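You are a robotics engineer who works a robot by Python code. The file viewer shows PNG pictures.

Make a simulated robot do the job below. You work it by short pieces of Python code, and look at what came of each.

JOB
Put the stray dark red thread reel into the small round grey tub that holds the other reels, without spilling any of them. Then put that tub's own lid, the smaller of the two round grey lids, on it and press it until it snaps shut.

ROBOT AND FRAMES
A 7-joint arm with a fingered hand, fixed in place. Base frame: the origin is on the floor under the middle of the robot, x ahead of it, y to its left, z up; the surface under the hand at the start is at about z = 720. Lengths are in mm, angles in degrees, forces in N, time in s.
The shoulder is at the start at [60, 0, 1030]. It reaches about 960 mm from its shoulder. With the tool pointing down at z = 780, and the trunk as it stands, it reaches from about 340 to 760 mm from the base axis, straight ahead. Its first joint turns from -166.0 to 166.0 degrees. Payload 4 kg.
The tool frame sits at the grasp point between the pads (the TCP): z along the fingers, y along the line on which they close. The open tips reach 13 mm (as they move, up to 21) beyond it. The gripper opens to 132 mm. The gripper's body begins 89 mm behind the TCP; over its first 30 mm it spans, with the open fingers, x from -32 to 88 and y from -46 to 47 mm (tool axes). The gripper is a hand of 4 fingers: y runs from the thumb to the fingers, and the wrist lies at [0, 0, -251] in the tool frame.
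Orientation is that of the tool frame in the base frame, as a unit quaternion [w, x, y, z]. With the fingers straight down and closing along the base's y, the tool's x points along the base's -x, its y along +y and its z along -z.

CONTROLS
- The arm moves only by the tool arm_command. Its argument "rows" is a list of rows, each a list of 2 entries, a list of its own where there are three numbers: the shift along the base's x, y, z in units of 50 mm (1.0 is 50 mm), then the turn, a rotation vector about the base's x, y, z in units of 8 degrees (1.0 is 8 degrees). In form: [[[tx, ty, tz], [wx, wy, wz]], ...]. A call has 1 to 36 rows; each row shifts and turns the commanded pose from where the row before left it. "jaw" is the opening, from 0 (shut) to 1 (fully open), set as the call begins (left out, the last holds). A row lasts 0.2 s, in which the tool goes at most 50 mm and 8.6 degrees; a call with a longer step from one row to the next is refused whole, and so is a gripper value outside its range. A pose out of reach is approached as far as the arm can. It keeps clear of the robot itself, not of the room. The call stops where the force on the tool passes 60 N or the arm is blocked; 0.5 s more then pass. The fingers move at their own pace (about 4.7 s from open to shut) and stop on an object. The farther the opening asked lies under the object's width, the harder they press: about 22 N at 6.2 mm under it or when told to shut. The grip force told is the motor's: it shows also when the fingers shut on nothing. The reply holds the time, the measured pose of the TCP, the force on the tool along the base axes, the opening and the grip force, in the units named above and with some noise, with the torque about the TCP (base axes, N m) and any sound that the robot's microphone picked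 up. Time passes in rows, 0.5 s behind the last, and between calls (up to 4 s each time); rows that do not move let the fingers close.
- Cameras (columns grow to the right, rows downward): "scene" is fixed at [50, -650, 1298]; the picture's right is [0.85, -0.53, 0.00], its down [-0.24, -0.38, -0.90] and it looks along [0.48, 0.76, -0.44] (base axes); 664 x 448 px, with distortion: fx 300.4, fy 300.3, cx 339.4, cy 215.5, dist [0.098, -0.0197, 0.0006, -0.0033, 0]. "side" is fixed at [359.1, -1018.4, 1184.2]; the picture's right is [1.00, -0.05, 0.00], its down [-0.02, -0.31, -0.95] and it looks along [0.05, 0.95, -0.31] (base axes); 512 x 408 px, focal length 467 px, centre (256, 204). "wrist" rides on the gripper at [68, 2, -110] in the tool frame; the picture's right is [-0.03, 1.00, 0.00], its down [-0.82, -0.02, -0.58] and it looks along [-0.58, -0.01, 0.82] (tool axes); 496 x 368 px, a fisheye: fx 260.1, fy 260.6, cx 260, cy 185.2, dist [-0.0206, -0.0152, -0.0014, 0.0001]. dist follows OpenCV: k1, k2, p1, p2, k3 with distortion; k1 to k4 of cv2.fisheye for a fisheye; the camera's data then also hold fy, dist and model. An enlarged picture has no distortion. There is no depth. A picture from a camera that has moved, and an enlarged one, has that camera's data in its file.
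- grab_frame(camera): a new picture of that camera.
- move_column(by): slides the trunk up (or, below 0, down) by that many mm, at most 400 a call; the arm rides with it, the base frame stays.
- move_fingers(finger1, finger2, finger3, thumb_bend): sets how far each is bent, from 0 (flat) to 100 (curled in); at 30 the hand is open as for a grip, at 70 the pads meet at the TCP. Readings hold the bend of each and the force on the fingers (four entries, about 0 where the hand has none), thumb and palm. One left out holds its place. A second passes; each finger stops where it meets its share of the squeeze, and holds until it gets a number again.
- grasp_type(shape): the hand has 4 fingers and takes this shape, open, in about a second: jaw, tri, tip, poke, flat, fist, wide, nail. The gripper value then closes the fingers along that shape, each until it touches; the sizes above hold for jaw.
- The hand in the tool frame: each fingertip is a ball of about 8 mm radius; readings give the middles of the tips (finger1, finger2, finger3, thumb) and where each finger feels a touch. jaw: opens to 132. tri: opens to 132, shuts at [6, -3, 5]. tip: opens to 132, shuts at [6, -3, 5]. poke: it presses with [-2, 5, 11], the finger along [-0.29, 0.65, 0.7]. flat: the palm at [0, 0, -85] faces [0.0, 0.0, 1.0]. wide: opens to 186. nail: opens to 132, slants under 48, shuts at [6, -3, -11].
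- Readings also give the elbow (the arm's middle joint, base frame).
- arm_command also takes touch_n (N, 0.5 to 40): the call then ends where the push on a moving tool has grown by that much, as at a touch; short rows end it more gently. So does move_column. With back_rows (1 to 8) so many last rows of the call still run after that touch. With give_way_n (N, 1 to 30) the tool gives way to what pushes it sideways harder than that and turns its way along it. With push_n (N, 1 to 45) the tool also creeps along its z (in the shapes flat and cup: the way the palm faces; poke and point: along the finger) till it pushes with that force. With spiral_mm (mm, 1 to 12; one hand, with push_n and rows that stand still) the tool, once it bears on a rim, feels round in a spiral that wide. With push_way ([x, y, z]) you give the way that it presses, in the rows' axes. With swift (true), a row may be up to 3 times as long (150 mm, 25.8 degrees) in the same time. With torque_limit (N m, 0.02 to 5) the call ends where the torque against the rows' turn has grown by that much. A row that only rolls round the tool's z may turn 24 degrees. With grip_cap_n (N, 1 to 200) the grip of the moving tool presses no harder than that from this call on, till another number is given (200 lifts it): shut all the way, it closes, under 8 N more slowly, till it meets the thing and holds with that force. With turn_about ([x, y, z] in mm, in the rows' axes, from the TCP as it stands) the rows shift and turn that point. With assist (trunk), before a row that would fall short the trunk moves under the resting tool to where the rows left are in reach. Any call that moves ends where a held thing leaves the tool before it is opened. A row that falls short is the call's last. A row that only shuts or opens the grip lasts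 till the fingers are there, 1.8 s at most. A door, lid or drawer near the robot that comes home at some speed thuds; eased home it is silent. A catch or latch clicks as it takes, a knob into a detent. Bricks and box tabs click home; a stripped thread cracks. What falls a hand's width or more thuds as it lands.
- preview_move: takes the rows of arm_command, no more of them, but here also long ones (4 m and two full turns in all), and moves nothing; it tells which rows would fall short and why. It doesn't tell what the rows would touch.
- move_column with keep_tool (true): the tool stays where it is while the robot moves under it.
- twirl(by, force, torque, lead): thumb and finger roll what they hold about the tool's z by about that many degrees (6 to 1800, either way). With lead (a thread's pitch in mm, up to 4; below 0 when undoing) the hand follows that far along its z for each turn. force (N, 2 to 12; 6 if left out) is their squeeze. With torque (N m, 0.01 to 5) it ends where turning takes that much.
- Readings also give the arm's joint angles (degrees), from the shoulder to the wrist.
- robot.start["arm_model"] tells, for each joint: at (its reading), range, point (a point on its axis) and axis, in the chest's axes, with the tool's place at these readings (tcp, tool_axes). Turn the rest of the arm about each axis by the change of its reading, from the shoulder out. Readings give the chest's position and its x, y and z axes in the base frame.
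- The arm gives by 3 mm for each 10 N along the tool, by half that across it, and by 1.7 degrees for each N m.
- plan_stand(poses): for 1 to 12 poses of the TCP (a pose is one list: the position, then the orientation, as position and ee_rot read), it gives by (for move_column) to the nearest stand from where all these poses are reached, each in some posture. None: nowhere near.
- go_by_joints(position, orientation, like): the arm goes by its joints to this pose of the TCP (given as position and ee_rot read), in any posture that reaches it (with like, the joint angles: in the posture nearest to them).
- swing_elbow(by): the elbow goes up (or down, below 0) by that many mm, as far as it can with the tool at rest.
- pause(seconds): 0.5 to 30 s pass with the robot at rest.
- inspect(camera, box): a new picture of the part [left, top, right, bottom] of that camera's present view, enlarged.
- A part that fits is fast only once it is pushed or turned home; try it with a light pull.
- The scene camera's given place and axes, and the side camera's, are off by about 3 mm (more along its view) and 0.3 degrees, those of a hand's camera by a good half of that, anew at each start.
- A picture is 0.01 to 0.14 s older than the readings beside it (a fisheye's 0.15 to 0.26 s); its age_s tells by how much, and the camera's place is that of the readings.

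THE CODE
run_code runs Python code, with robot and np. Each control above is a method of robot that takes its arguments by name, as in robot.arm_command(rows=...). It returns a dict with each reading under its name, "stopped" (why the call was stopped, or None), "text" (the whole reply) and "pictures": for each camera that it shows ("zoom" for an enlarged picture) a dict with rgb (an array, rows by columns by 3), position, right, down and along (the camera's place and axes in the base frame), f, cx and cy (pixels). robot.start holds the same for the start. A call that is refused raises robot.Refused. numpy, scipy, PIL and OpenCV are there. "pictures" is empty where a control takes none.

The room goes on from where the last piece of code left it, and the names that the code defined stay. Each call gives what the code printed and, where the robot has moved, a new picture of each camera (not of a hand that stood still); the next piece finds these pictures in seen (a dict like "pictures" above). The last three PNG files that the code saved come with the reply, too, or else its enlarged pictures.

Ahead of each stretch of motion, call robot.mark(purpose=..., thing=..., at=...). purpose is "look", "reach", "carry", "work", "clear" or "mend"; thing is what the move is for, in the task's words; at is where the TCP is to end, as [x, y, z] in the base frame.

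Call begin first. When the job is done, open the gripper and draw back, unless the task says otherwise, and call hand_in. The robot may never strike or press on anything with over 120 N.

Request:
begin()

```text
The code runs in /workdir/runs/start0.
clock: 0.0
position: [425.7, -241.2, 1069.9]
ee_rot: [0.0, 0.0, 1.0, -0.001]
ft_force: [0.4, 0.7, -0.1]
torque: [-0.05, 0.02, 0.04]
finger_gap: 132.0
gripper_force: 0.1
shape: jaw
bend: [30.0, 30.0, 30.0, 30.0]
finger forces: [0.1, 0.1, 0.0, 0.1, 0.1, 0.1]
fingertips: [[17.7, 74.1, 5.0], [-17.5, 73.7, 4.8], [-18.1, -73.8, 5.5], [18.2, -73.6, 5.3]]
joint angles: [32.2, 11.6, -1.3, 95.8, 0.3, 72.6, -123.5]
elbow: [153.6, -58.6, 1382.6]
trunk travel left (down, up): [-475.0, 115.0]
chest position: [0.0, -0.3, 1029.5]
chest axes: [[1.0, -0.0002, -0.0001], [0.0002, 1.0, 0.0], [0.0001, 0.0, 1.0]]
at 0 s; pictures: scene, wrist, side
```

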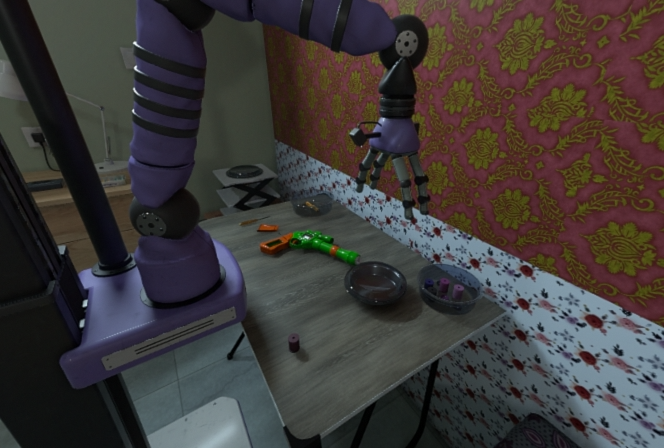

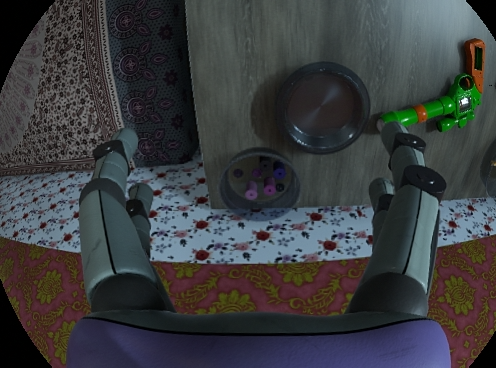

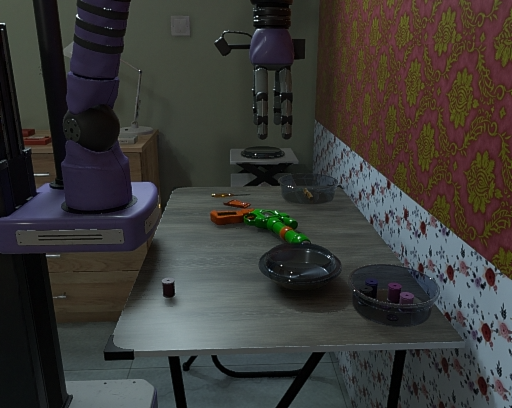

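```python
from PIL import Image
import cv2, json
print(robot.start.keys())
print(robot.start['arm_model'])
for k,v in robot.start['pictures'].items():
    print(k,{a:b for a,b in v.items() if a!='rgb'})
def zoom(cam,box,name):
    r=robot.inspect(camera=cam,box=box)
    p=r['pictures']['zoom']
    Image.fromarray(p['rgb']).save(name+'.png')
    print(name,p['rgb'].shape,{a:b for a,b in p.items() if a!='rgb'})
    return p
Z={}
Z['s1']=zoom('side',[245,215,455,345],'s1')
Z['c1']=zoom('scene',[335,240,495,330],'c1')
Z['w1']=zoom('wrist',[200,50,400,225],'w1')
```

```text
dict_keys(['stopped', 'text', 'clock', 'position', 'ee_rot', 'ft_force', 'torque', 'finger_gap', 'gripper_force', 'shape', 'bend', 'finger forces', 'fingertips', 'joint angles', 'elbow', 'trunk travel left (down, up)', 'chest position', 'chest axes', 'pictures', 'arm_model'])
{'at': [32.21, 11.57, -1.27, 95.84, 0.26, 72.6, -123.52], 'range': [[-164.0, 164.0], [-84.0, 118.0], [-147.0, 147.0], [2.0, 147.0], [-164.0, 164.0], [-115.0, 115.0], [-172.0, 172.0]], 'point': [[59.9, 0.0, -165.4], [59.8, 0.0, 0.2], [78.6, -11.8, 108.9], [153.1, -59.8, 354.8], [246.7, -121.6, 359.0], [425.4, -240.0, 291.9], [425.4, -240.0, 221.9]], 'axis': [[0.0001, 0.0, -1.0], [0.533, 0.8461, 0.0001], [0.1695, -0.1069, 0.9797], [0.5512, 0.8344, -0.0044], [0.7955, -0.5271, -0.2989], [0.5524, 0.8336, 0.0], [0.0001, 0.0, -1.0]], 'slides': [False, False, False, False, False, False, False], 'tcp': [425.5, -240.0, 40.5], 'tool_axes': [[-1.0, 0.0002, -0.0001], [0.0002, 1.0, 0.0], [0.0001, 0.0, -1.0]]}
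scene {'position': array([  50., -650., 1298.]), 'right': array([ 0.8463, -0.5327,  0.    ]), 'down': array([-0.2361, -0.375 , -0.8965]), 'along': array([ 0.4775,  0.7587, -0.4431]), 'f': 300.4, 'cx': 339.4, 'cy': 215.5, 'fy': 300.3, 'dist': array([ 0.098 , -0.0197,  0.0006, -0.0033,  0.    ]), 'model': 'radial', 'age_s': 0.027}
wrist {'position': array([ 357.3, -237.2, 1178.4]), 'right': array([0.025 , 0.9997, 0.0011]), 'down': array([ 0.8152, -0.021 ,  0.5787]), 'along': array([ 0.5785, -0.0136, -0.8155]), 'f': 260.1, 'cx': 260.0, 'cy': 185.2, 'fy': 260.6, 'dist': array([-0.0206, -0.0152, -0.0014,  0.0001]), 'model': 'fisheye', 'age_s': 0.171}
side {'position': array([  359.1, -1018.4,  1184.2]), 'right': array([ 0.9988, -0.0495,  0.    ]), 'down': array([-0.0155, -0.3119, -0.95  ]), 'along': array([ 0.047 ,  0.9488, -0.3123]), 'f': 467.0, 'cx': 256.0, 'cy': 204.0, 'age_s': 0.04}
s1 (408, 512, 3) {'position': array([  359.1, -1018.4,  1184.2]), 'right': array([ 0.9988, -0.0495,  0.    ]), 'down': array([-0.0155, -0.3119, -0.95  ]), 'along': array([ 0.047 ,  0.9488, -0.3123]), 'f': 1138.7, 'cx': 26.8, 'cy': 18.7, 'age_s': 0.04}
c1 (447, 664, 3) {'position': array([  50., -650., 1298.]), 'right': array([ 0.8463, -0.5327,  0.    ]), 'down': array([-0.2361, -0.375 , -0.8965]), 'along': array([ 0.4775,  0.7587, -0.4431]), 'f': 1270.4, 'cx': 18.5, 'cy': -66.2, 'age_s': 0.027}
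w1 (496, 496, 3) {'position': array([ 357.3, -237.2, 1178.4]), 'right': array([0.025 , 0.9997, 0.0011]), 'down': array([ 0.8152, -0.021 ,  0.5787]), 'along': array([ 0.5785, -0.0136, -0.8155]), 'f': 523.9, 'cx': 137.0, 'cy': 375.5, 'age_s': 0.171}
at 0 s; pictures: s1.png, c1.png, w1.png
```

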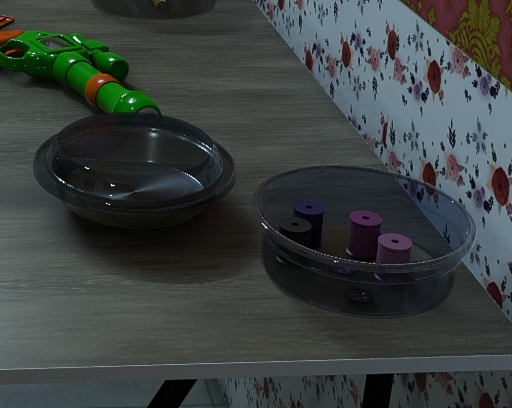

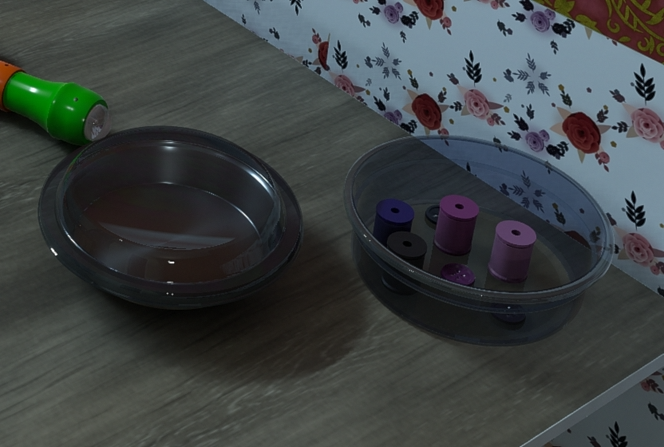

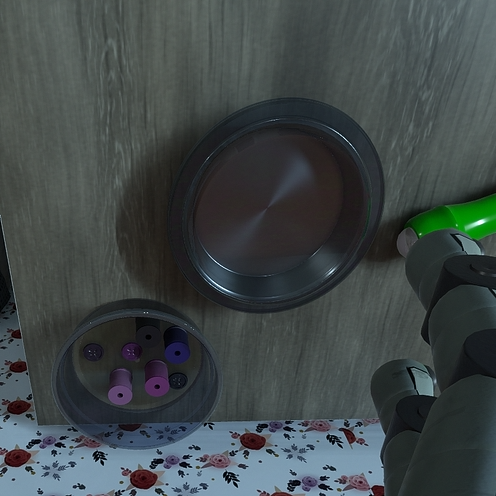

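```python
def zoom(cam,box,name,up=2,gamma=0.7):
    r=robot.inspect(camera=cam,box=box)
    p=r['pictures']['zoom']
    im=(255*(p['rgb']/255.)**gamma).astype(np.uint8)
    im=cv2.resize(im,None,fx=up,fy=up,interpolation=cv2.INTER_CUBIC)
    Image.fromarray(im).save(name+'.png')
    print(name,p['rgb'].shape,p['f'],p['cx'],p['cy'])
    Z[name]=p
    return p
zoom('side',[252,230,348,305],'s2')
zoom('scene',[338,252,416,314],'c2')
zoom('side',[230,130,345,215],'s3');
```

```text
s2 (408, 512, 3) 2490.9 21.3 -134.7
c2 (447, 664, 3) 2192.4 58.9 -265.0
s3 (408, 512, 3) 2079.4 115.8 344.2
at 0 s; pictures: s2.png, c2.png, s3.png
```

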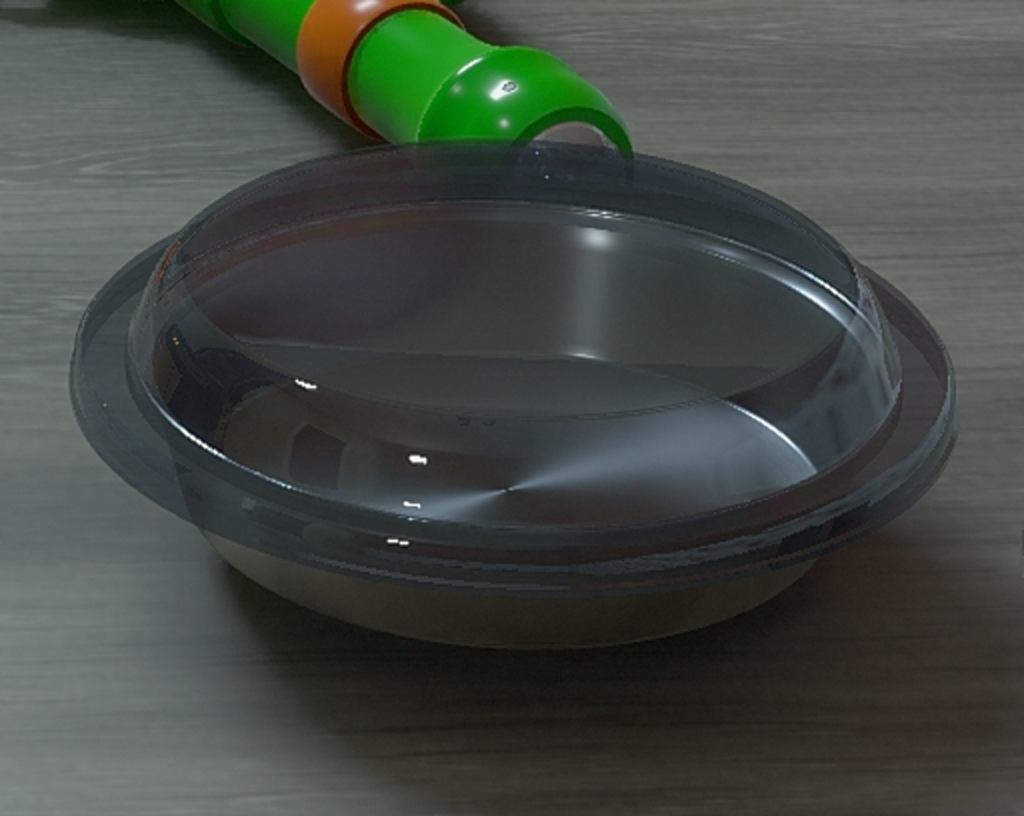

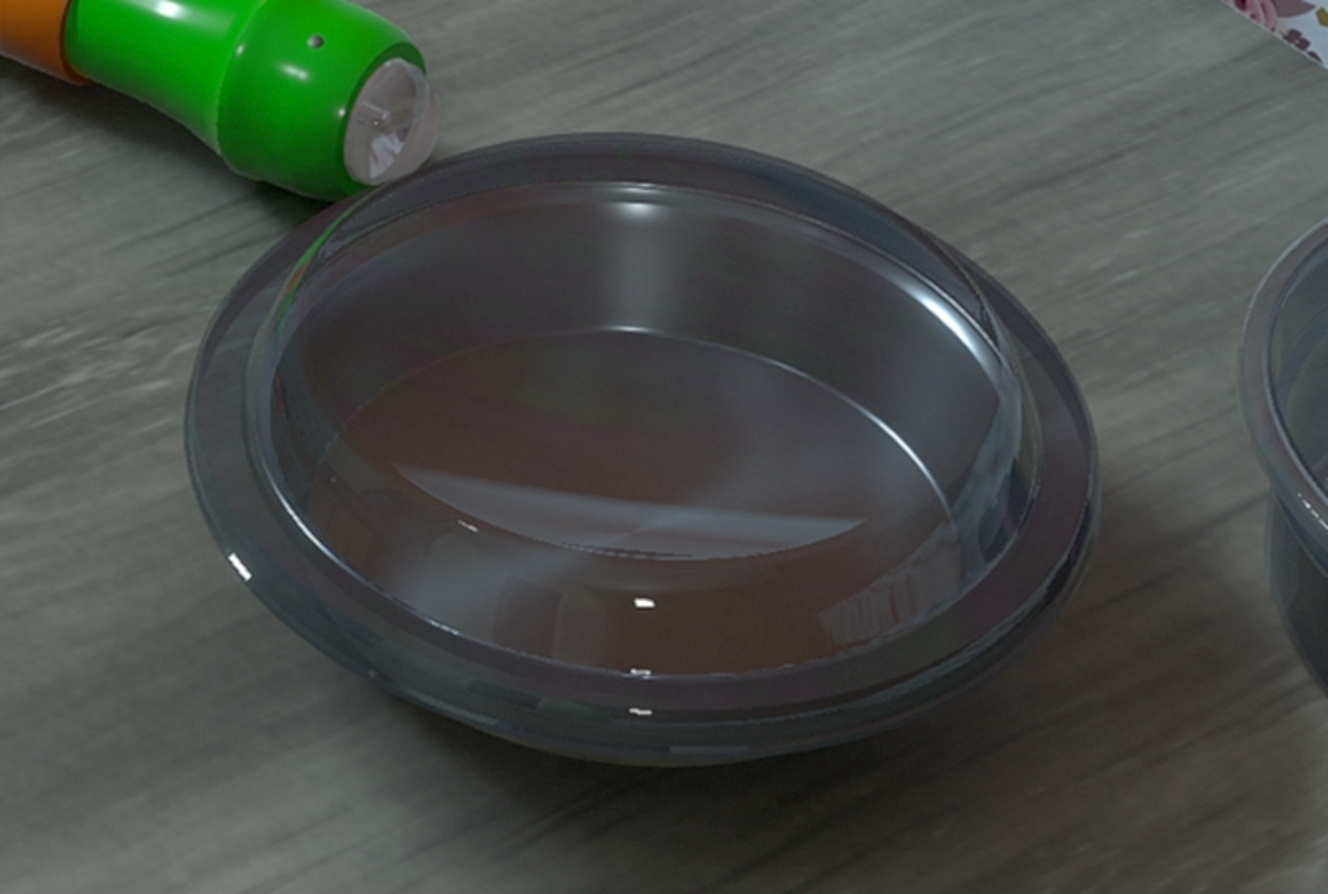

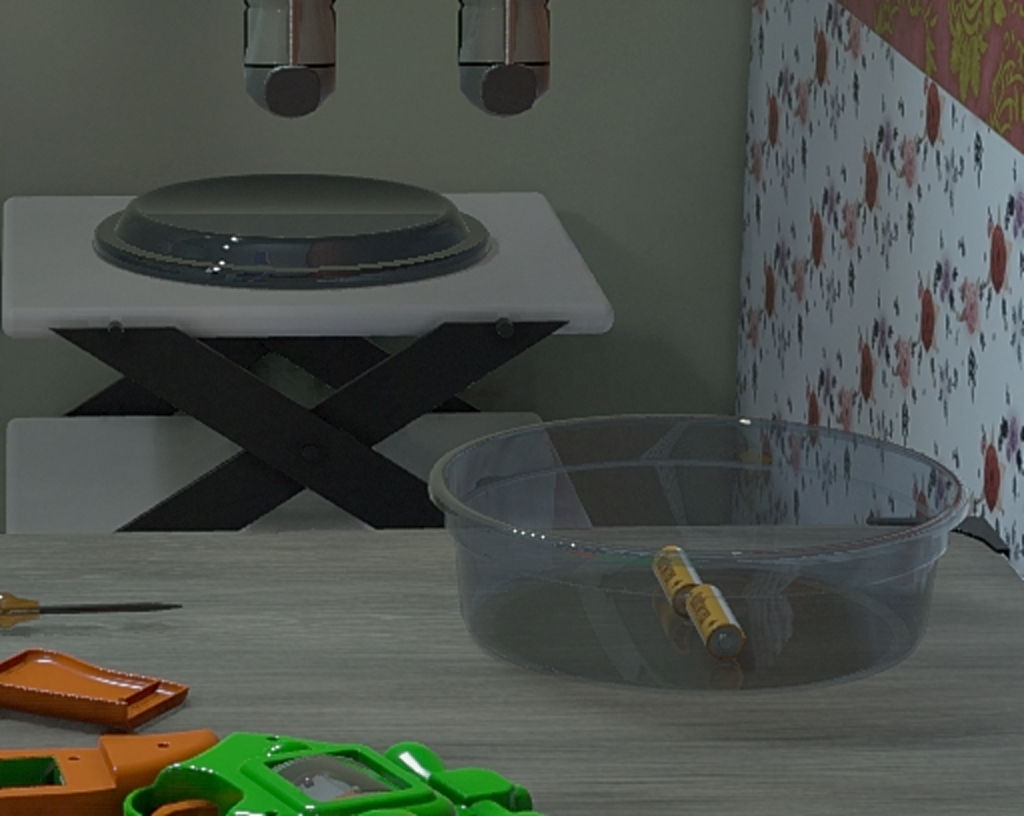

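```python
zoom('side',[345,252,445,332],'s4')
zoom('scene',[412,256,490,320],'c4')
zoom('wrist',[210,135,310,225],'w4');
```

```text
s4 (408, 512, 3) 2381.9 -452.9 -244.8
c4 (447, 664, 3) 2120.4 -442.6 -280.0
w4 (496, 496, 3) 1257.2 247.8 274.0
at 0 s; pictures: s4.png, c4.png, w4.png
```

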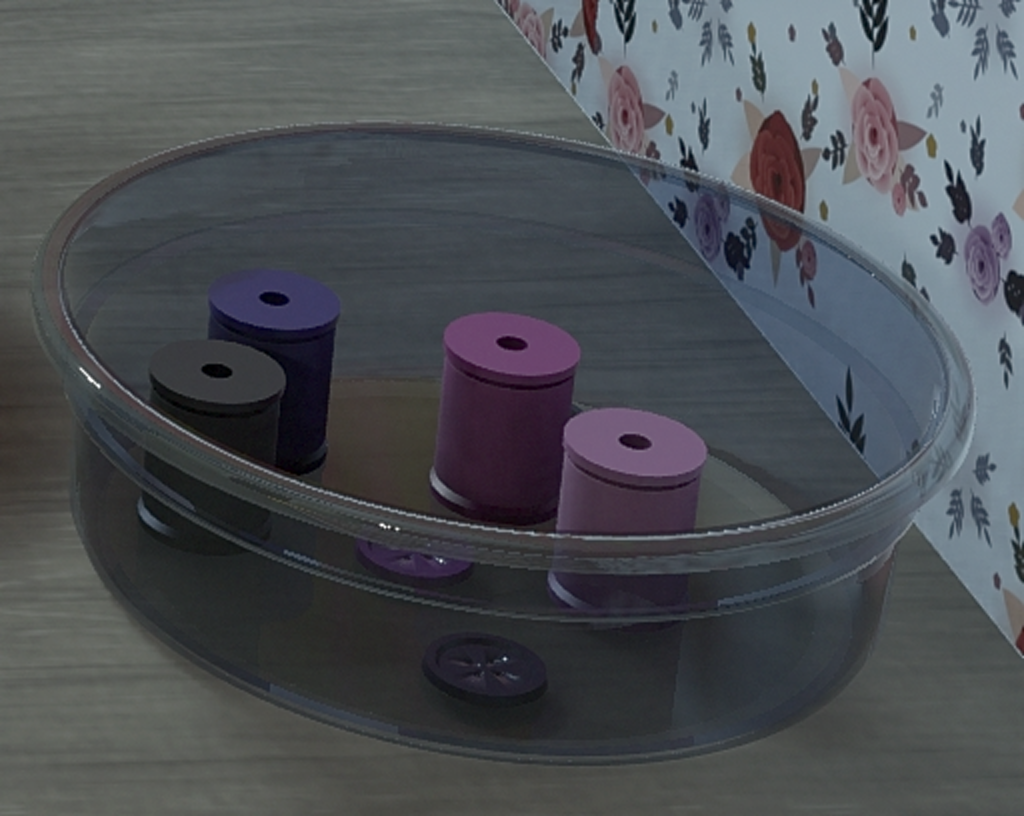

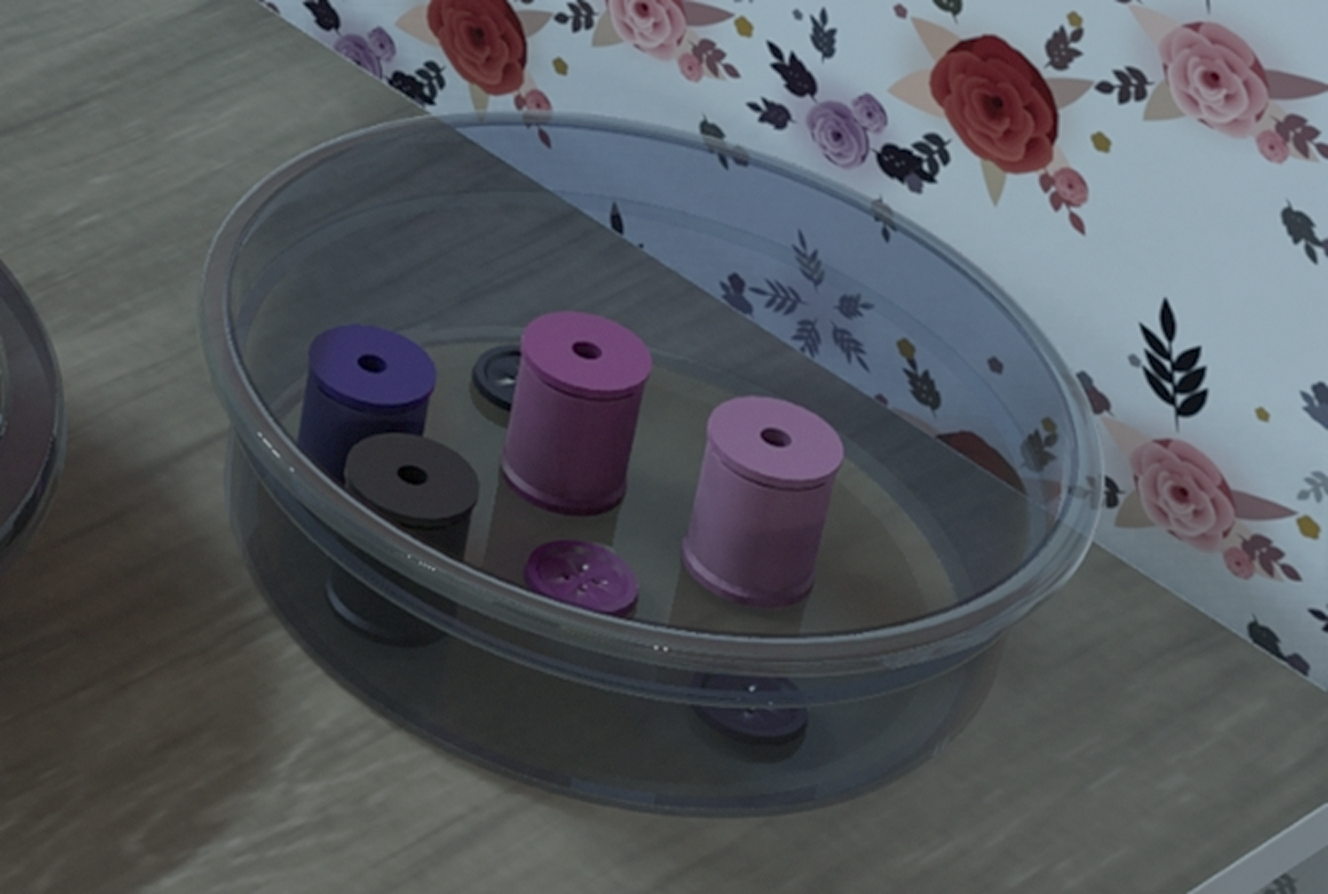

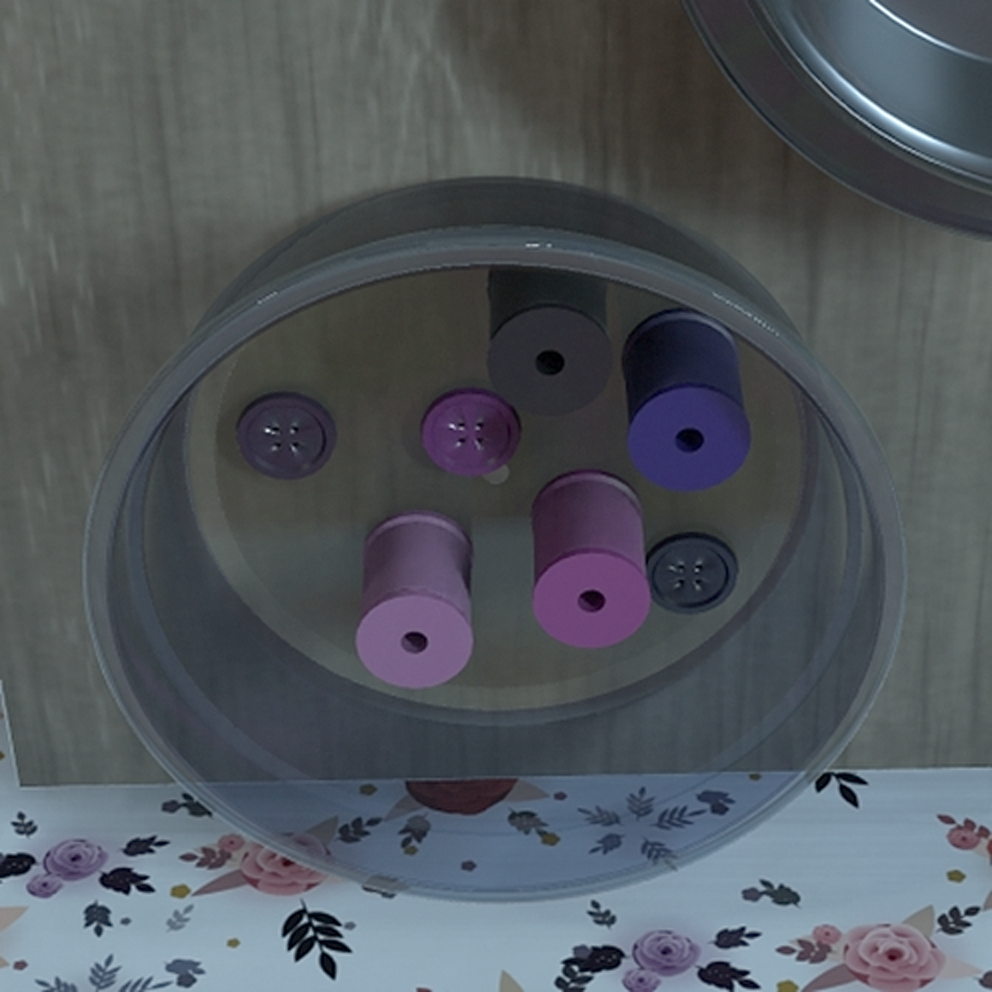

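```python
zoom('side',[138,262,200,312],'s5')
zoom('scene',[264,322,324,364],'c5')
zoom('wrist',[268,55,378,162],'w5');
```

```text
s5 (408, 512, 3) 3811.1 965.9 -473.3
c5 (447, 664, 3) 3299.3 818.3 -1147.7
w5 (496, 496, 3) 959.6 -29.7 580.2
at 0 s; pictures: s5.png, c5.png, w5.png
```

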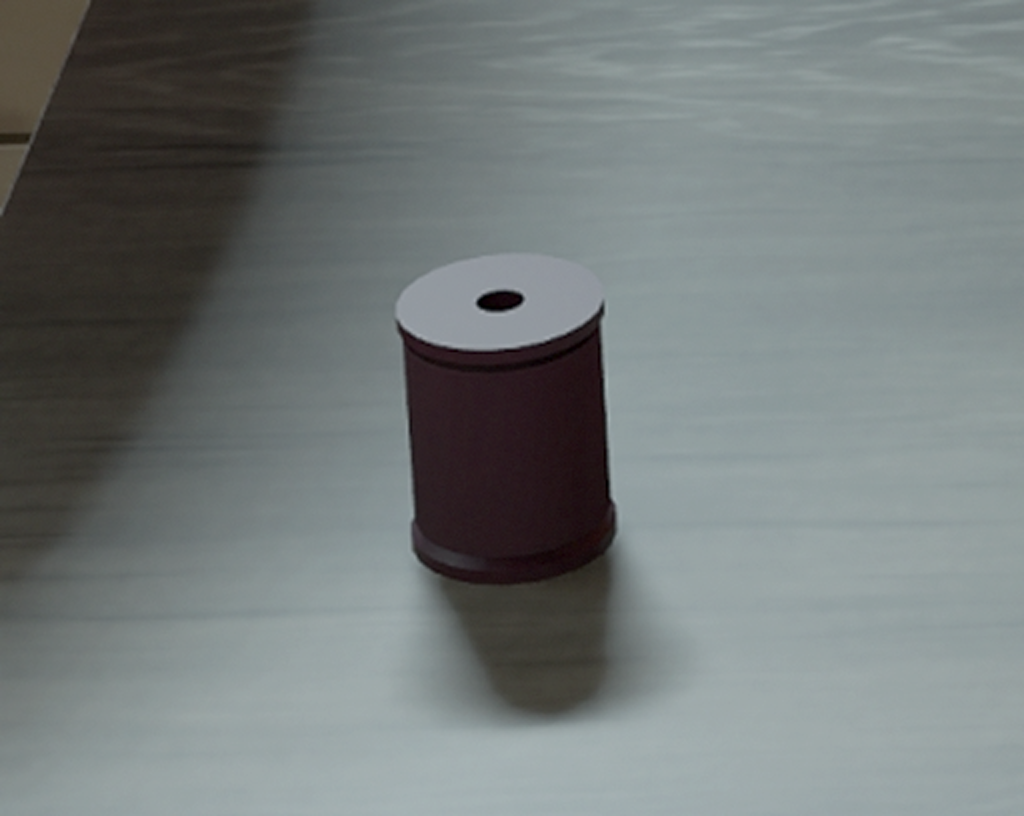

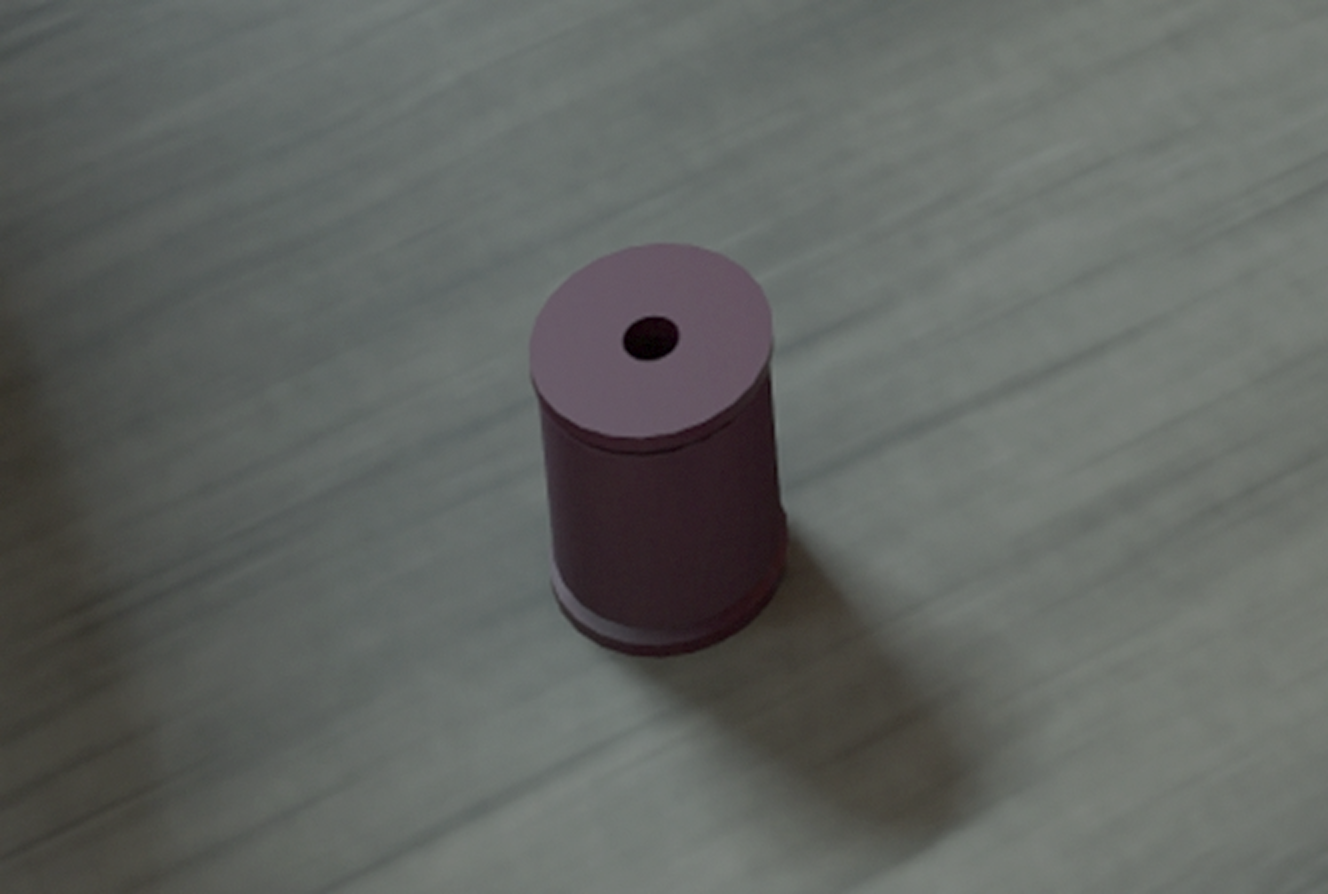

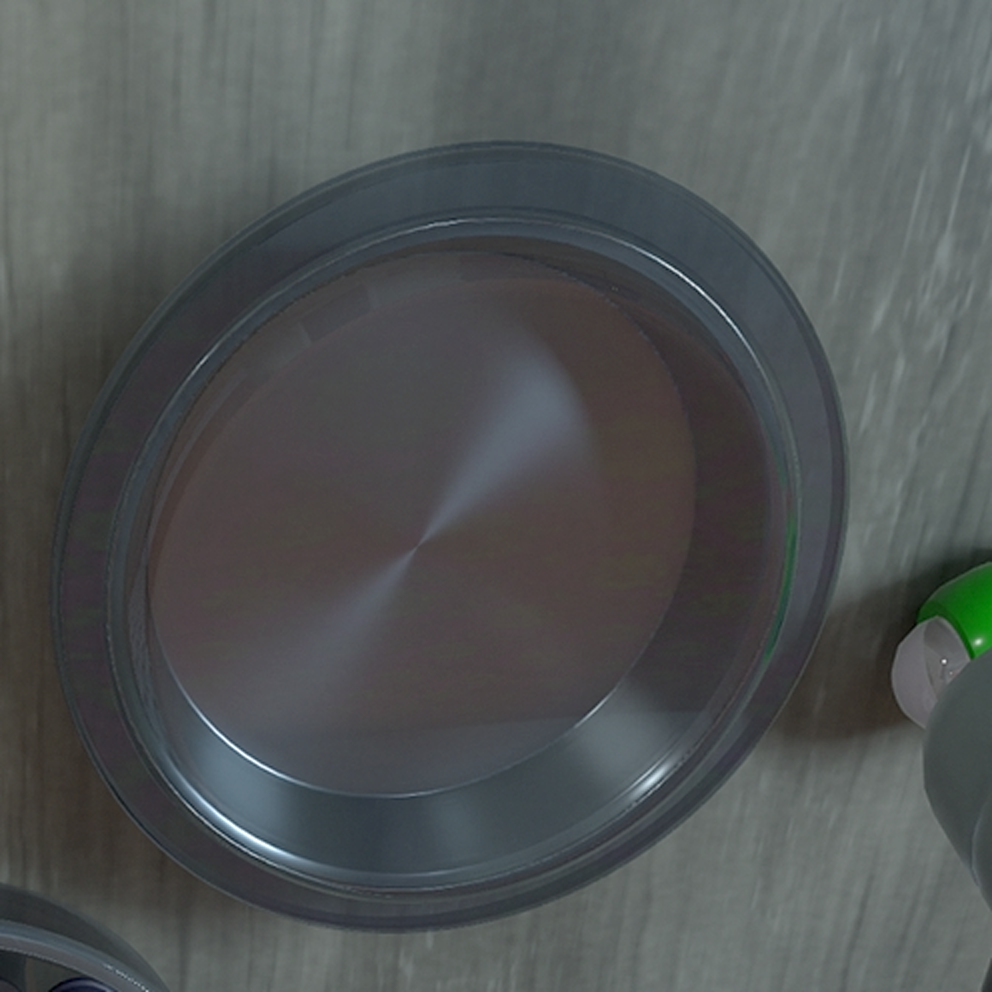

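```python
from scipy.optimize import least_squares
from scipy.spatial.transform import Rotation as Rot
def ray(p,u,v,up=2):
    d=p['along']+p['right']*(u/up-p['cx'])/p['f']+p['down']*(v/up-p['cy'])/p['f']
    return np.array(p['position'],float),d/np.linalg.norm(d)
def proj(p,X,up=2):
    X=np.atleast_2d(X)-p['position']
    z=X@p['along']
    return np.stack([(X@p['right']/z*p['f']+p['cx'])*up,(X@p['down']/z*p['f']+p['cy'])*up],-1)
def tri(obs):
    A=np.zeros((3,3));b=np.zeros(3);R=[]
    for n,u,v in obs:
        o,d=ray(Z[n],u,v);M=np.eye(3)-np.outer(d,d);A+=M;b+=M@o;R.append((o,M))
    X=np.linalg.solve(A,b)
    return X.round(1),[round(float(np.linalg.norm(M@(X-o))),1) for o,M in R]
def onz(n,u,v,z):
    o,d=ray(Z[n],u,v);return o+d*(z-o[2])/d[2]
OBS={'stray':[('s5',500,300),('c5',651,338)],
'blue':[('s4',274,298),('c4',372,364),('w4',689,439)],
'black':[('s4',216,370),('c4',412,474),('w4',549,362)],
'mag':[('s4',511,343),('c4',587,350),('w4',591,600)],
'pink':[('s4',634,441),('c4',776,437),('w4',414,642)],
'btn':[('s4',485,665),('c4',752,704),('w4',286,436)],
'btn2':[('s4',413,551),('c4',581,576),('w4',470,433)],
'bowlc':[('s2',508,490),('w5',420,543)]}
for k,o in OBS.items(): print(k,tri(o))
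```

```text
stray (array([ 226.1, -178.9,  750.9]), [0.7, 0.7])
blue (array([ 629.4, -205.3,  753.2]), [2.2, 1.5, 3.1])
black (array([ 610.6, -233.1,  753.2]), [2.3, 1.5, 3.2])
mag (array([ 669.2, -225.2,  753.3]), [2.3, 1.5, 3.0])
pink (array([ 679.4, -263. ,  753.1]), [2.4, 1.8, 3.0])
btn (array([ 645.7, -290. ,  723.4]), [2.4, 2.6, 3.3])
btn2 (array([ 645.4, -250. ,  723.9]), [2.5, 1.5, 3.3])
bowlc (array([ 498.4, -129.1,  731.6]), [2.6, 2.6])
at 0 s; pictures: none, as the robot has not moved
```

```python
import copy
def q2R(q): return Rot.from_quat([q[1],q[2],q[3],q[0]])
ZR={}  # tool rotation per wrist zoom
for n in Z:
    if n[0]=='w': ZR[n]=q2R(robot.start['ee_rot'])
CAL=np.zeros(18)
def cam(n,cal=None):
    cal=CAL if cal is None else cal
    p=Z[n]; i={'s':0,'c':1,'w':2}[n[0]]
    c=cal[6*i:6*i+6]
    B=np.stack([p['right'],p['down'],p['along']],1)
    U,_,Vt=np.linalg.svd(B);B=U@Vt
    B2=B@Rot.from_rotvec(np.radians(c[3:])).as_matrix()
    return dict(position=np.array(p['position'])+B@c[:3],right=B2[:,0],down=B2[:,1],along=B2[:,2],f=p['f'],cx=p['cx'],cy=p['cy'])
def bundle(OBS,zpri={}):
    global CAL
    ks=list(OBS)
    x0=np.concatenate([np.zeros(18)]+[tri(OBS[k])[0] for k in ks])
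    sig=np.array([2,2,4,.2,.2,.2]*2+[1.1,1.1,2.2,.11,.11,.11])
    def res(x):
        r=list(x[:18]/sig)
        for j,k in enumerate(ks):
            X=x[18+3*j:21+3*j]
            for n,u,v in OBS[k]:
                p=cam(n,x[:18]);d=(X-p['position'])@p['along']
                r+=list((proj(p,X)[0]-[u,v])/2/p['f']*d/0.3)
            if k in zpri: r.append((X[2]-zpri[k][0])/zpri[k][1])
        return np.array(r)
    s=least_squares(res,x0)
    CAL=s.x[:18]
    P={k:s.x[18+3*j:21+3*j] for j,k in enumerate(ks)}
    print('cal',CAL.round(2).reshape(3,6),'cost',s.cost)
    for k in P: print(k,P[k].round(1))
    return P
P=bundle(OBS)
def onz(n,u,v,z):
    o,d=ray(cam(n),u,v);return o+d*(z-o[2])/d[2]
def fitcirc(pts,x0,fixz=None):
    def res(x):
        z=x[2] if fixz is None else fixz
        return np.array([np.linalg.norm(onz(n,u,v,z)[:2]-x[:2])-x[3] for n in pts for u,v in pts[n]])
    s=least_squares(res,x0);print(s.x.round(1),'rms',np.sqrt(np.mean(s.fun**2)).round(2));return s.x
tub_in={'s4':[(60,285),(100,365),(200,445),(380,511),(600,538),(800,513),(900,466),(948,380),(880,272),(700,180),(400,133),(200,160),(100,212)],
'c4':[(228,295),(270,402),(400,528),(600,613),(780,636),(950,607),(1050,540),(1082,450),(1000,305),(800,182),(520,124),(330,160)],
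'w4':[(500,265),(300,302),(170,412),(108,580),(170,770),(500,890),(780,803),(882,580),(820,410),(680,297)]}
print('tub inner');fitcirc(tub_in,[650,-240,775,80])
tub_out={'s4':[(32,290),(100,187),(200,145),(400,121),(700,170),(880,259),(975,400)],'c4':[(199,310),(240,200),(330,140),(520,111),(800,166),(1000,288),(1104,470)],'w4':[(84,580),(140,760),(300,868),(500,902),(780,822),(906,580),(850,415),(140,410)]}
print('tub outer');fitcirc(tub_out,[650,-240,775,80])
lid_out={'s2':[(74,350),(100,287),(170,236),(870,267),(930,320),(953,380)],'c2':[(188,410),(220,305),(300,222),(1000,280),(1070,380),(1098,480)],'w5':[(53,600),(90,770),(200,880),(400,932),(600,880),(760,750),(848,490),(90,420)]}
print('lid outer top');fitcirc(lid_out,[500,-130,770,85])
lid_low={'s2':[(72,400),(120,470),(200,527),(350,578),(540,597),(750,573),(880,520),(950,440)],'c2':[(200,530),(280,630),(400,702),(700,763),(900,722),(1030,640)],'w5':[(510,140),(300,190),(700,198),(180,280)]}
print('lid outer low');fitcirc(lid_low,[500,-130,770,85])
lid_top={'s2':[(182,232),(300,168),(500,140),(700,168),(830,235),(860,290),(780,375),(560,420),(350,393),(240,340)],'c2':[(395,465),(520,530),(680,557),(860,520),(610,131),(450,160),(800,165),(930,245)]}
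print('lid top');fitcirc(lid_top,[500,-130,790,65])
lid_db={'s2':[(128,360),(170,420),(300,490),(540,525),(750,498),(860,445),(901,380)],'c2':[(247,420),(290,530),(440,630),(660,677),(850,655),(980,575),(1038,470)]}
print('dome base');fitcirc(lid_db,[500,-130,770,75])
tub_bot={'s4':[(72,500),(130,610),(300,715),(580,766),(780,730),(870,650)],'c4':[(240,560),(330,680),(500,775),(720,816),(900,775)],'w4':[(500,177),(320,215),(680,215),(230,285)]}
print('tub bottom');fitcirc(tub_bot,[650,-240,720,75])
reel_top={'s5':[(396,312),(500,350),(604,292),(510,253),(440,267),(570,333)],'c5':[(530,355),(640,437),(773,325),(665,243),(570,277),(735,402)]}
print('reel top');fitcirc(reel_top,[226,-179,750,12])
reel_bot={'s5':[(413,548),(450,575),(510,584),(570,570),(616,527)],'c5':[(553,595),(590,640),(660,657),(730,635),(785,565)]}
print('reel bot');fitcirc(reel_bot,[226,-179,720,12])
```

```text
cal [[ 1.04 -0.24 -3.83  0.07  0.13 -0.03]
 [ 1.06 -0.08  5.62  0.06  0.06 -0.11]
 [ 0.09 -0.63 -1.84  0.06 -0.02  0.02]] cost 10.319334255970992
stray [ 229.3 -179.2  752.4]
blue [ 631.5 -204.6  753.4]
black [ 612.4 -232.6  753.5]
mag [ 671.5 -224.6  753.3]
pink [ 681.6 -262.4  753.2]
btn [ 647.7 -289.6  723.6]
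btn2 [ 647.4 -249.4  724.1]
bowlc [ 499.6 -128.5  731.5]
tub inner
[ 660.5 -244.6  769.4   78.8] rms 1.11
tub outer
[ 660.1 -244.6  769.5   83.4] rms 1.0
lid outer top
[ 499.  -129.3  762.6   86.4] rms 0.71
lid outer low
[ 498.7 -128.2  753.4   86.5] rms 0.77
lid top
[ 500.9 -126.4  778.6   65.7] rms 1.06
dome base
[ 499.1 -127.8  762.3   76. ] rms 0.53
tub bottom
[ 660.1 -243.4  720.4   72.6] rms 0.51
reel top
[ 229.4 -179.1  752.1   12.6] rms 0.17
reel bot
[ 229.2 -178.9  720.3   12.4] rms 0.15
at 0 s; pictures: none, as the robot has not moved
```

```python
zoom('scene',[205,150,340,225],'c3');
```

```text
c3 (447, 664, 3) 1510.3 660.7 363.4
at 0 s; pictures: c3.png
```

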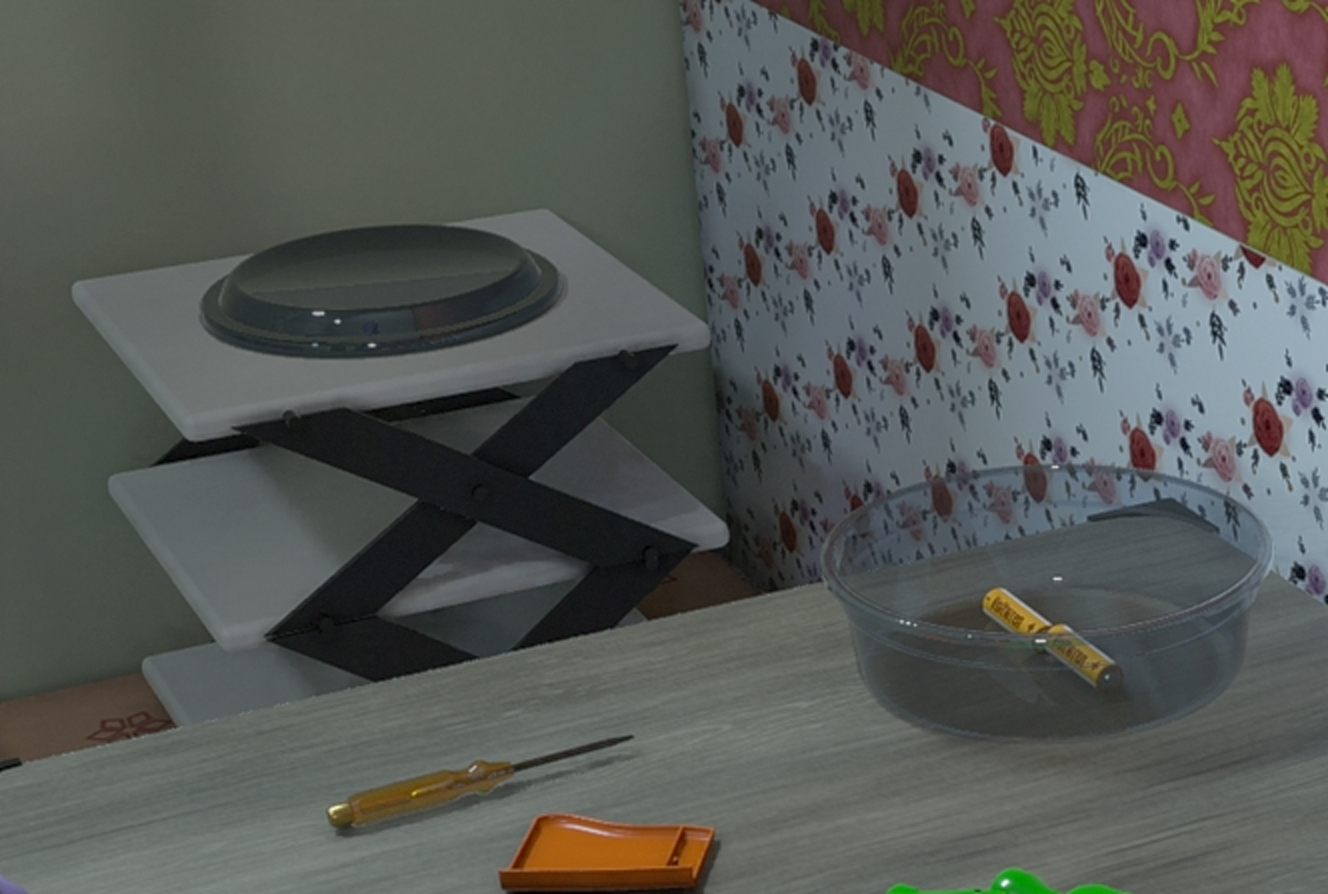

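```python
fitcirc({'s3':[(93,240),(150,275),(290,290),(430,275),(490,238)],'c3':[(200,315),(250,350),(340,357),(480,335),(560,285)]},[470,850,750,90])
fitcirc({'s3':[(429,485),(500,432),(680,414),(880,440),(970,497)],'c3':[(822,555),(900,487),(1060,464),(1220,492),(1273,545)]},[600,400,780,90])
def Rtool(yaw,tilt=None):
    R=Rot.from_euler('z',yaw,degrees=True)*q2R([0,0,1,0])
    if tilt is not None: R=Rot.from_rotvec(np.radians(tilt))*R
    return R
def R2q(R):
    q=R.as_quat();return [q[3],q[0],q[1],q[2]]
cur=np.array(robot.start['position']);Rc=q2R(robot.start['ee_rot'])
for yaw in [0,-45,-90,45,90]:
    for tgt in [[229,-179,740],[660,-245,740]]:
        dr=(Rtool(yaw)*Rc.inv()).as_rotvec(degrees=True)
        r=robot.preview_move(rows=[[list((np.array(tgt)+[0,0,100]-cur)/50),list(dr/8)],[[0,0,-2],[0,0,0]]])
        print(yaw,tgt,r['text'])
        print('   ',robot.plan_stand(poses=[tgt+R2q(Rtool(yaw))])['text'])
```

```text
[-4.6425600e+05 -3.3106515e+06  7.4610000e+02  3.3441012e+06] rms 45.6
[608.2 458.4 778.6  99. ] rms 1.44
0 [229, -179, 740] would fall short: row 1, 2 (row 1: joint 4 at its end (1 is at the shoulder); short by 29.0 mm and 0.0 degrees; the last pose is in reach with the trunk moved by 100.0 mm; with assist the robot looks for a place from which the rows are in reach)
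fingertips at the last pose, as now bent (base frame): [[211.0, -104.0, 735.0], [247.0, -104.0, 735.0], [247.0, -252.0, 735.0], [211.0, -252.0, 735.0]]
    by: 100.0
0 [660, -245, 740] every row is in reach
fingertips at the last pose, as now bent (base frame): [[642.0, -170.0, 735.0], [678.0, -170.0, 735.0], [678.0, -318.0, 735.0], [642.0, -318.0, 735.0]]
    by: 0.0
-45 [229, -179, 740] would fall short: row 1, 2 (row 1: joint 4 at its end (1 is at the shoulder); short by 29.0 mm and 4.0 degrees; the last pose is in reach with the trunk moved by 100.0 mm; with assist the robot looks for a place from which the rows are in reach)
fingertips at the last pose, as now bent (base frame): [[269.0, -113.0, 735.0], [294.0, -138.0, 735.0], [189.0, -243.0, 735.0], [164.0, -217.0, 735.0]]
    by: 100.0
-45 [660, -245, 740] every row is in reach
fingertips at the last pose, as now bent (base frame): [[700.0, -179.0, 735.0], [725.0, -204.0, 735.0], [620.0, -309.0, 735.0], [595.0, -283.0, 735.0]]
    by: 0.0
-90 [229, -179, 740] would fall short: row 1, 2 (row 1: joint 4 at its end (1 is at the shoulder); short by 28.0 mm and 8.0 degrees; the last pose is in reach with the trunk moved by 100.0 mm; with assist the robot looks for a place from which the rows are in reach)
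fingertips at the last pose, as now bent (base frame): [[303.0, -160.0, 735.0], [303.0, -196.0, 735.0], [155.0, -196.0, 735.0], [155.0, -160.0, 735.0]]
    by: 100.0
-90 [660, -245, 740] every row is in reach
fingertips at the last pose, as now bent (base frame): [[734.0, -226.0, 735.0], [734.0, -262.0, 735.0], [586.0, -262.0, 735.0], [586.0, -226.0, 735.0]]
    by: 0.0
45 [229, -179, 740] would fall short: row 1, 2 (row 1: joint 4, 7 at its end (1 is at the shoulder); short by 28.0 mm and 4.0 degrees; the last pose is in reach with the trunk moved by 100.0 mm; with assist the robot looks for a place from which the rows are in reach)
fingertips at the last pose, as now bent (base frame): [[164.0, -138.0, 735.0], [189.0, -113.0, 735.0], [294.0, -217.0, 735.0], [268.0, -243.0, 735.0]]
    by: 100.0
45 [660, -245, 740] every row is in reach
fingertips at the last pose, as now bent (base frame): [[595.0, -204.0, 735.0], [620.0, -179.0, 735.0], [725.0, -283.0, 735.0], [699.0, -309.0, 735.0]]
    by: 0.0
90 [229, -179, 740] would fall short: row 1, 2 (row 1: joint 4, 7 at its end (1 is at the shoulder); short by 28.0 mm and 8.0 degrees; the last pose is in reach with the trunk moved by 100.0 mm; with assist the robot looks for a place from which the rows are in reach)
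fingertips at the last pose, as now bent (base frame): [[155.0, -196.0, 735.0], [155.0, -160.0, 735.0], [303.0, -160.0, 735.0], [303.0, -196.0, 735.0]]
    by: 100.0
90 [660, -245, 740] every row is in reach
fingertips at the last pose, as now bent (base frame): [[586.0, -262.0, 735.0], [586.0, -226.0, 735.0], [734.0, -226.0, 735.0], [734.0, -262.0, 735.0]]
    by: 0.0
at 0 s; pictures: scene, wrist, side
```

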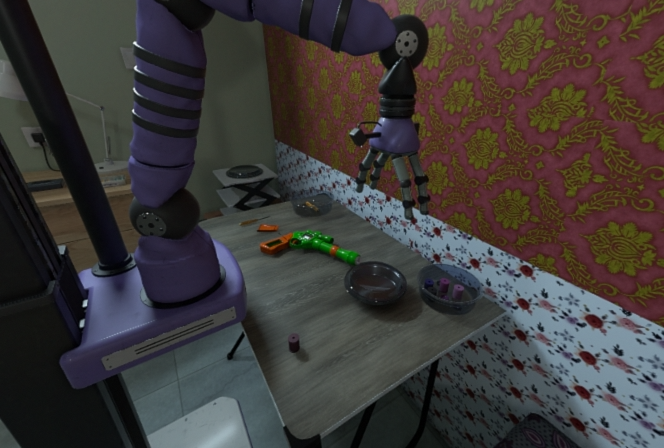

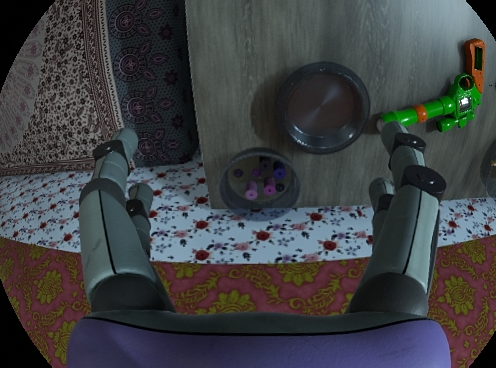

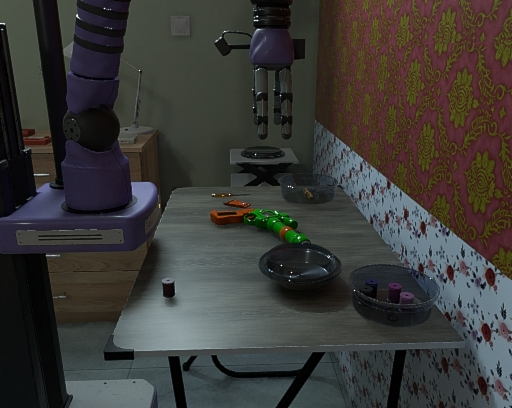

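```python
X,e=tri([('s3',291,243),('c3',380,298)]);print('far lid',X,e,'dia',397/2/Z['s3']['f']*((X-Z['s3']['position'])@Z['s3']['along']))
print('wall',tri([('s4',876,135),('c4',1182,492)]),tri([('s4',783,178),('c4',995,103)]))
print('table edge',onz('w4',20,786,720),onz('w4',990,768,720))
zoom('scene',[335,105,455,230],'c6')
zoom('side',[205,10,325,145],'s6');
zoom('wrist',[60,110,200,320],'w6');
```

```text
far lid [ 496.3 1116.6  726.8] [0.7, 0.7] dia 207.62431969318072
wall (array([ 658.6, -356.6,  839.6]), [22.6, 22.6]) (array([ 693.7, -283.2,  825.2]), [10.5, 10.5])
table edge [ 747.90123671 -360.79355379  720.        ] [ 748.39172919 -128.56272493  720.        ]
c6 (447, 664, 3) 1085.5 133.2 394.5
s6 (408, 512, 3) 1411.5 228.8 586.3
w6 (496, 496, 3) 418.3 544.0 163.8
at 0 s; pictures: c6.png, s6.png, w6.png
```

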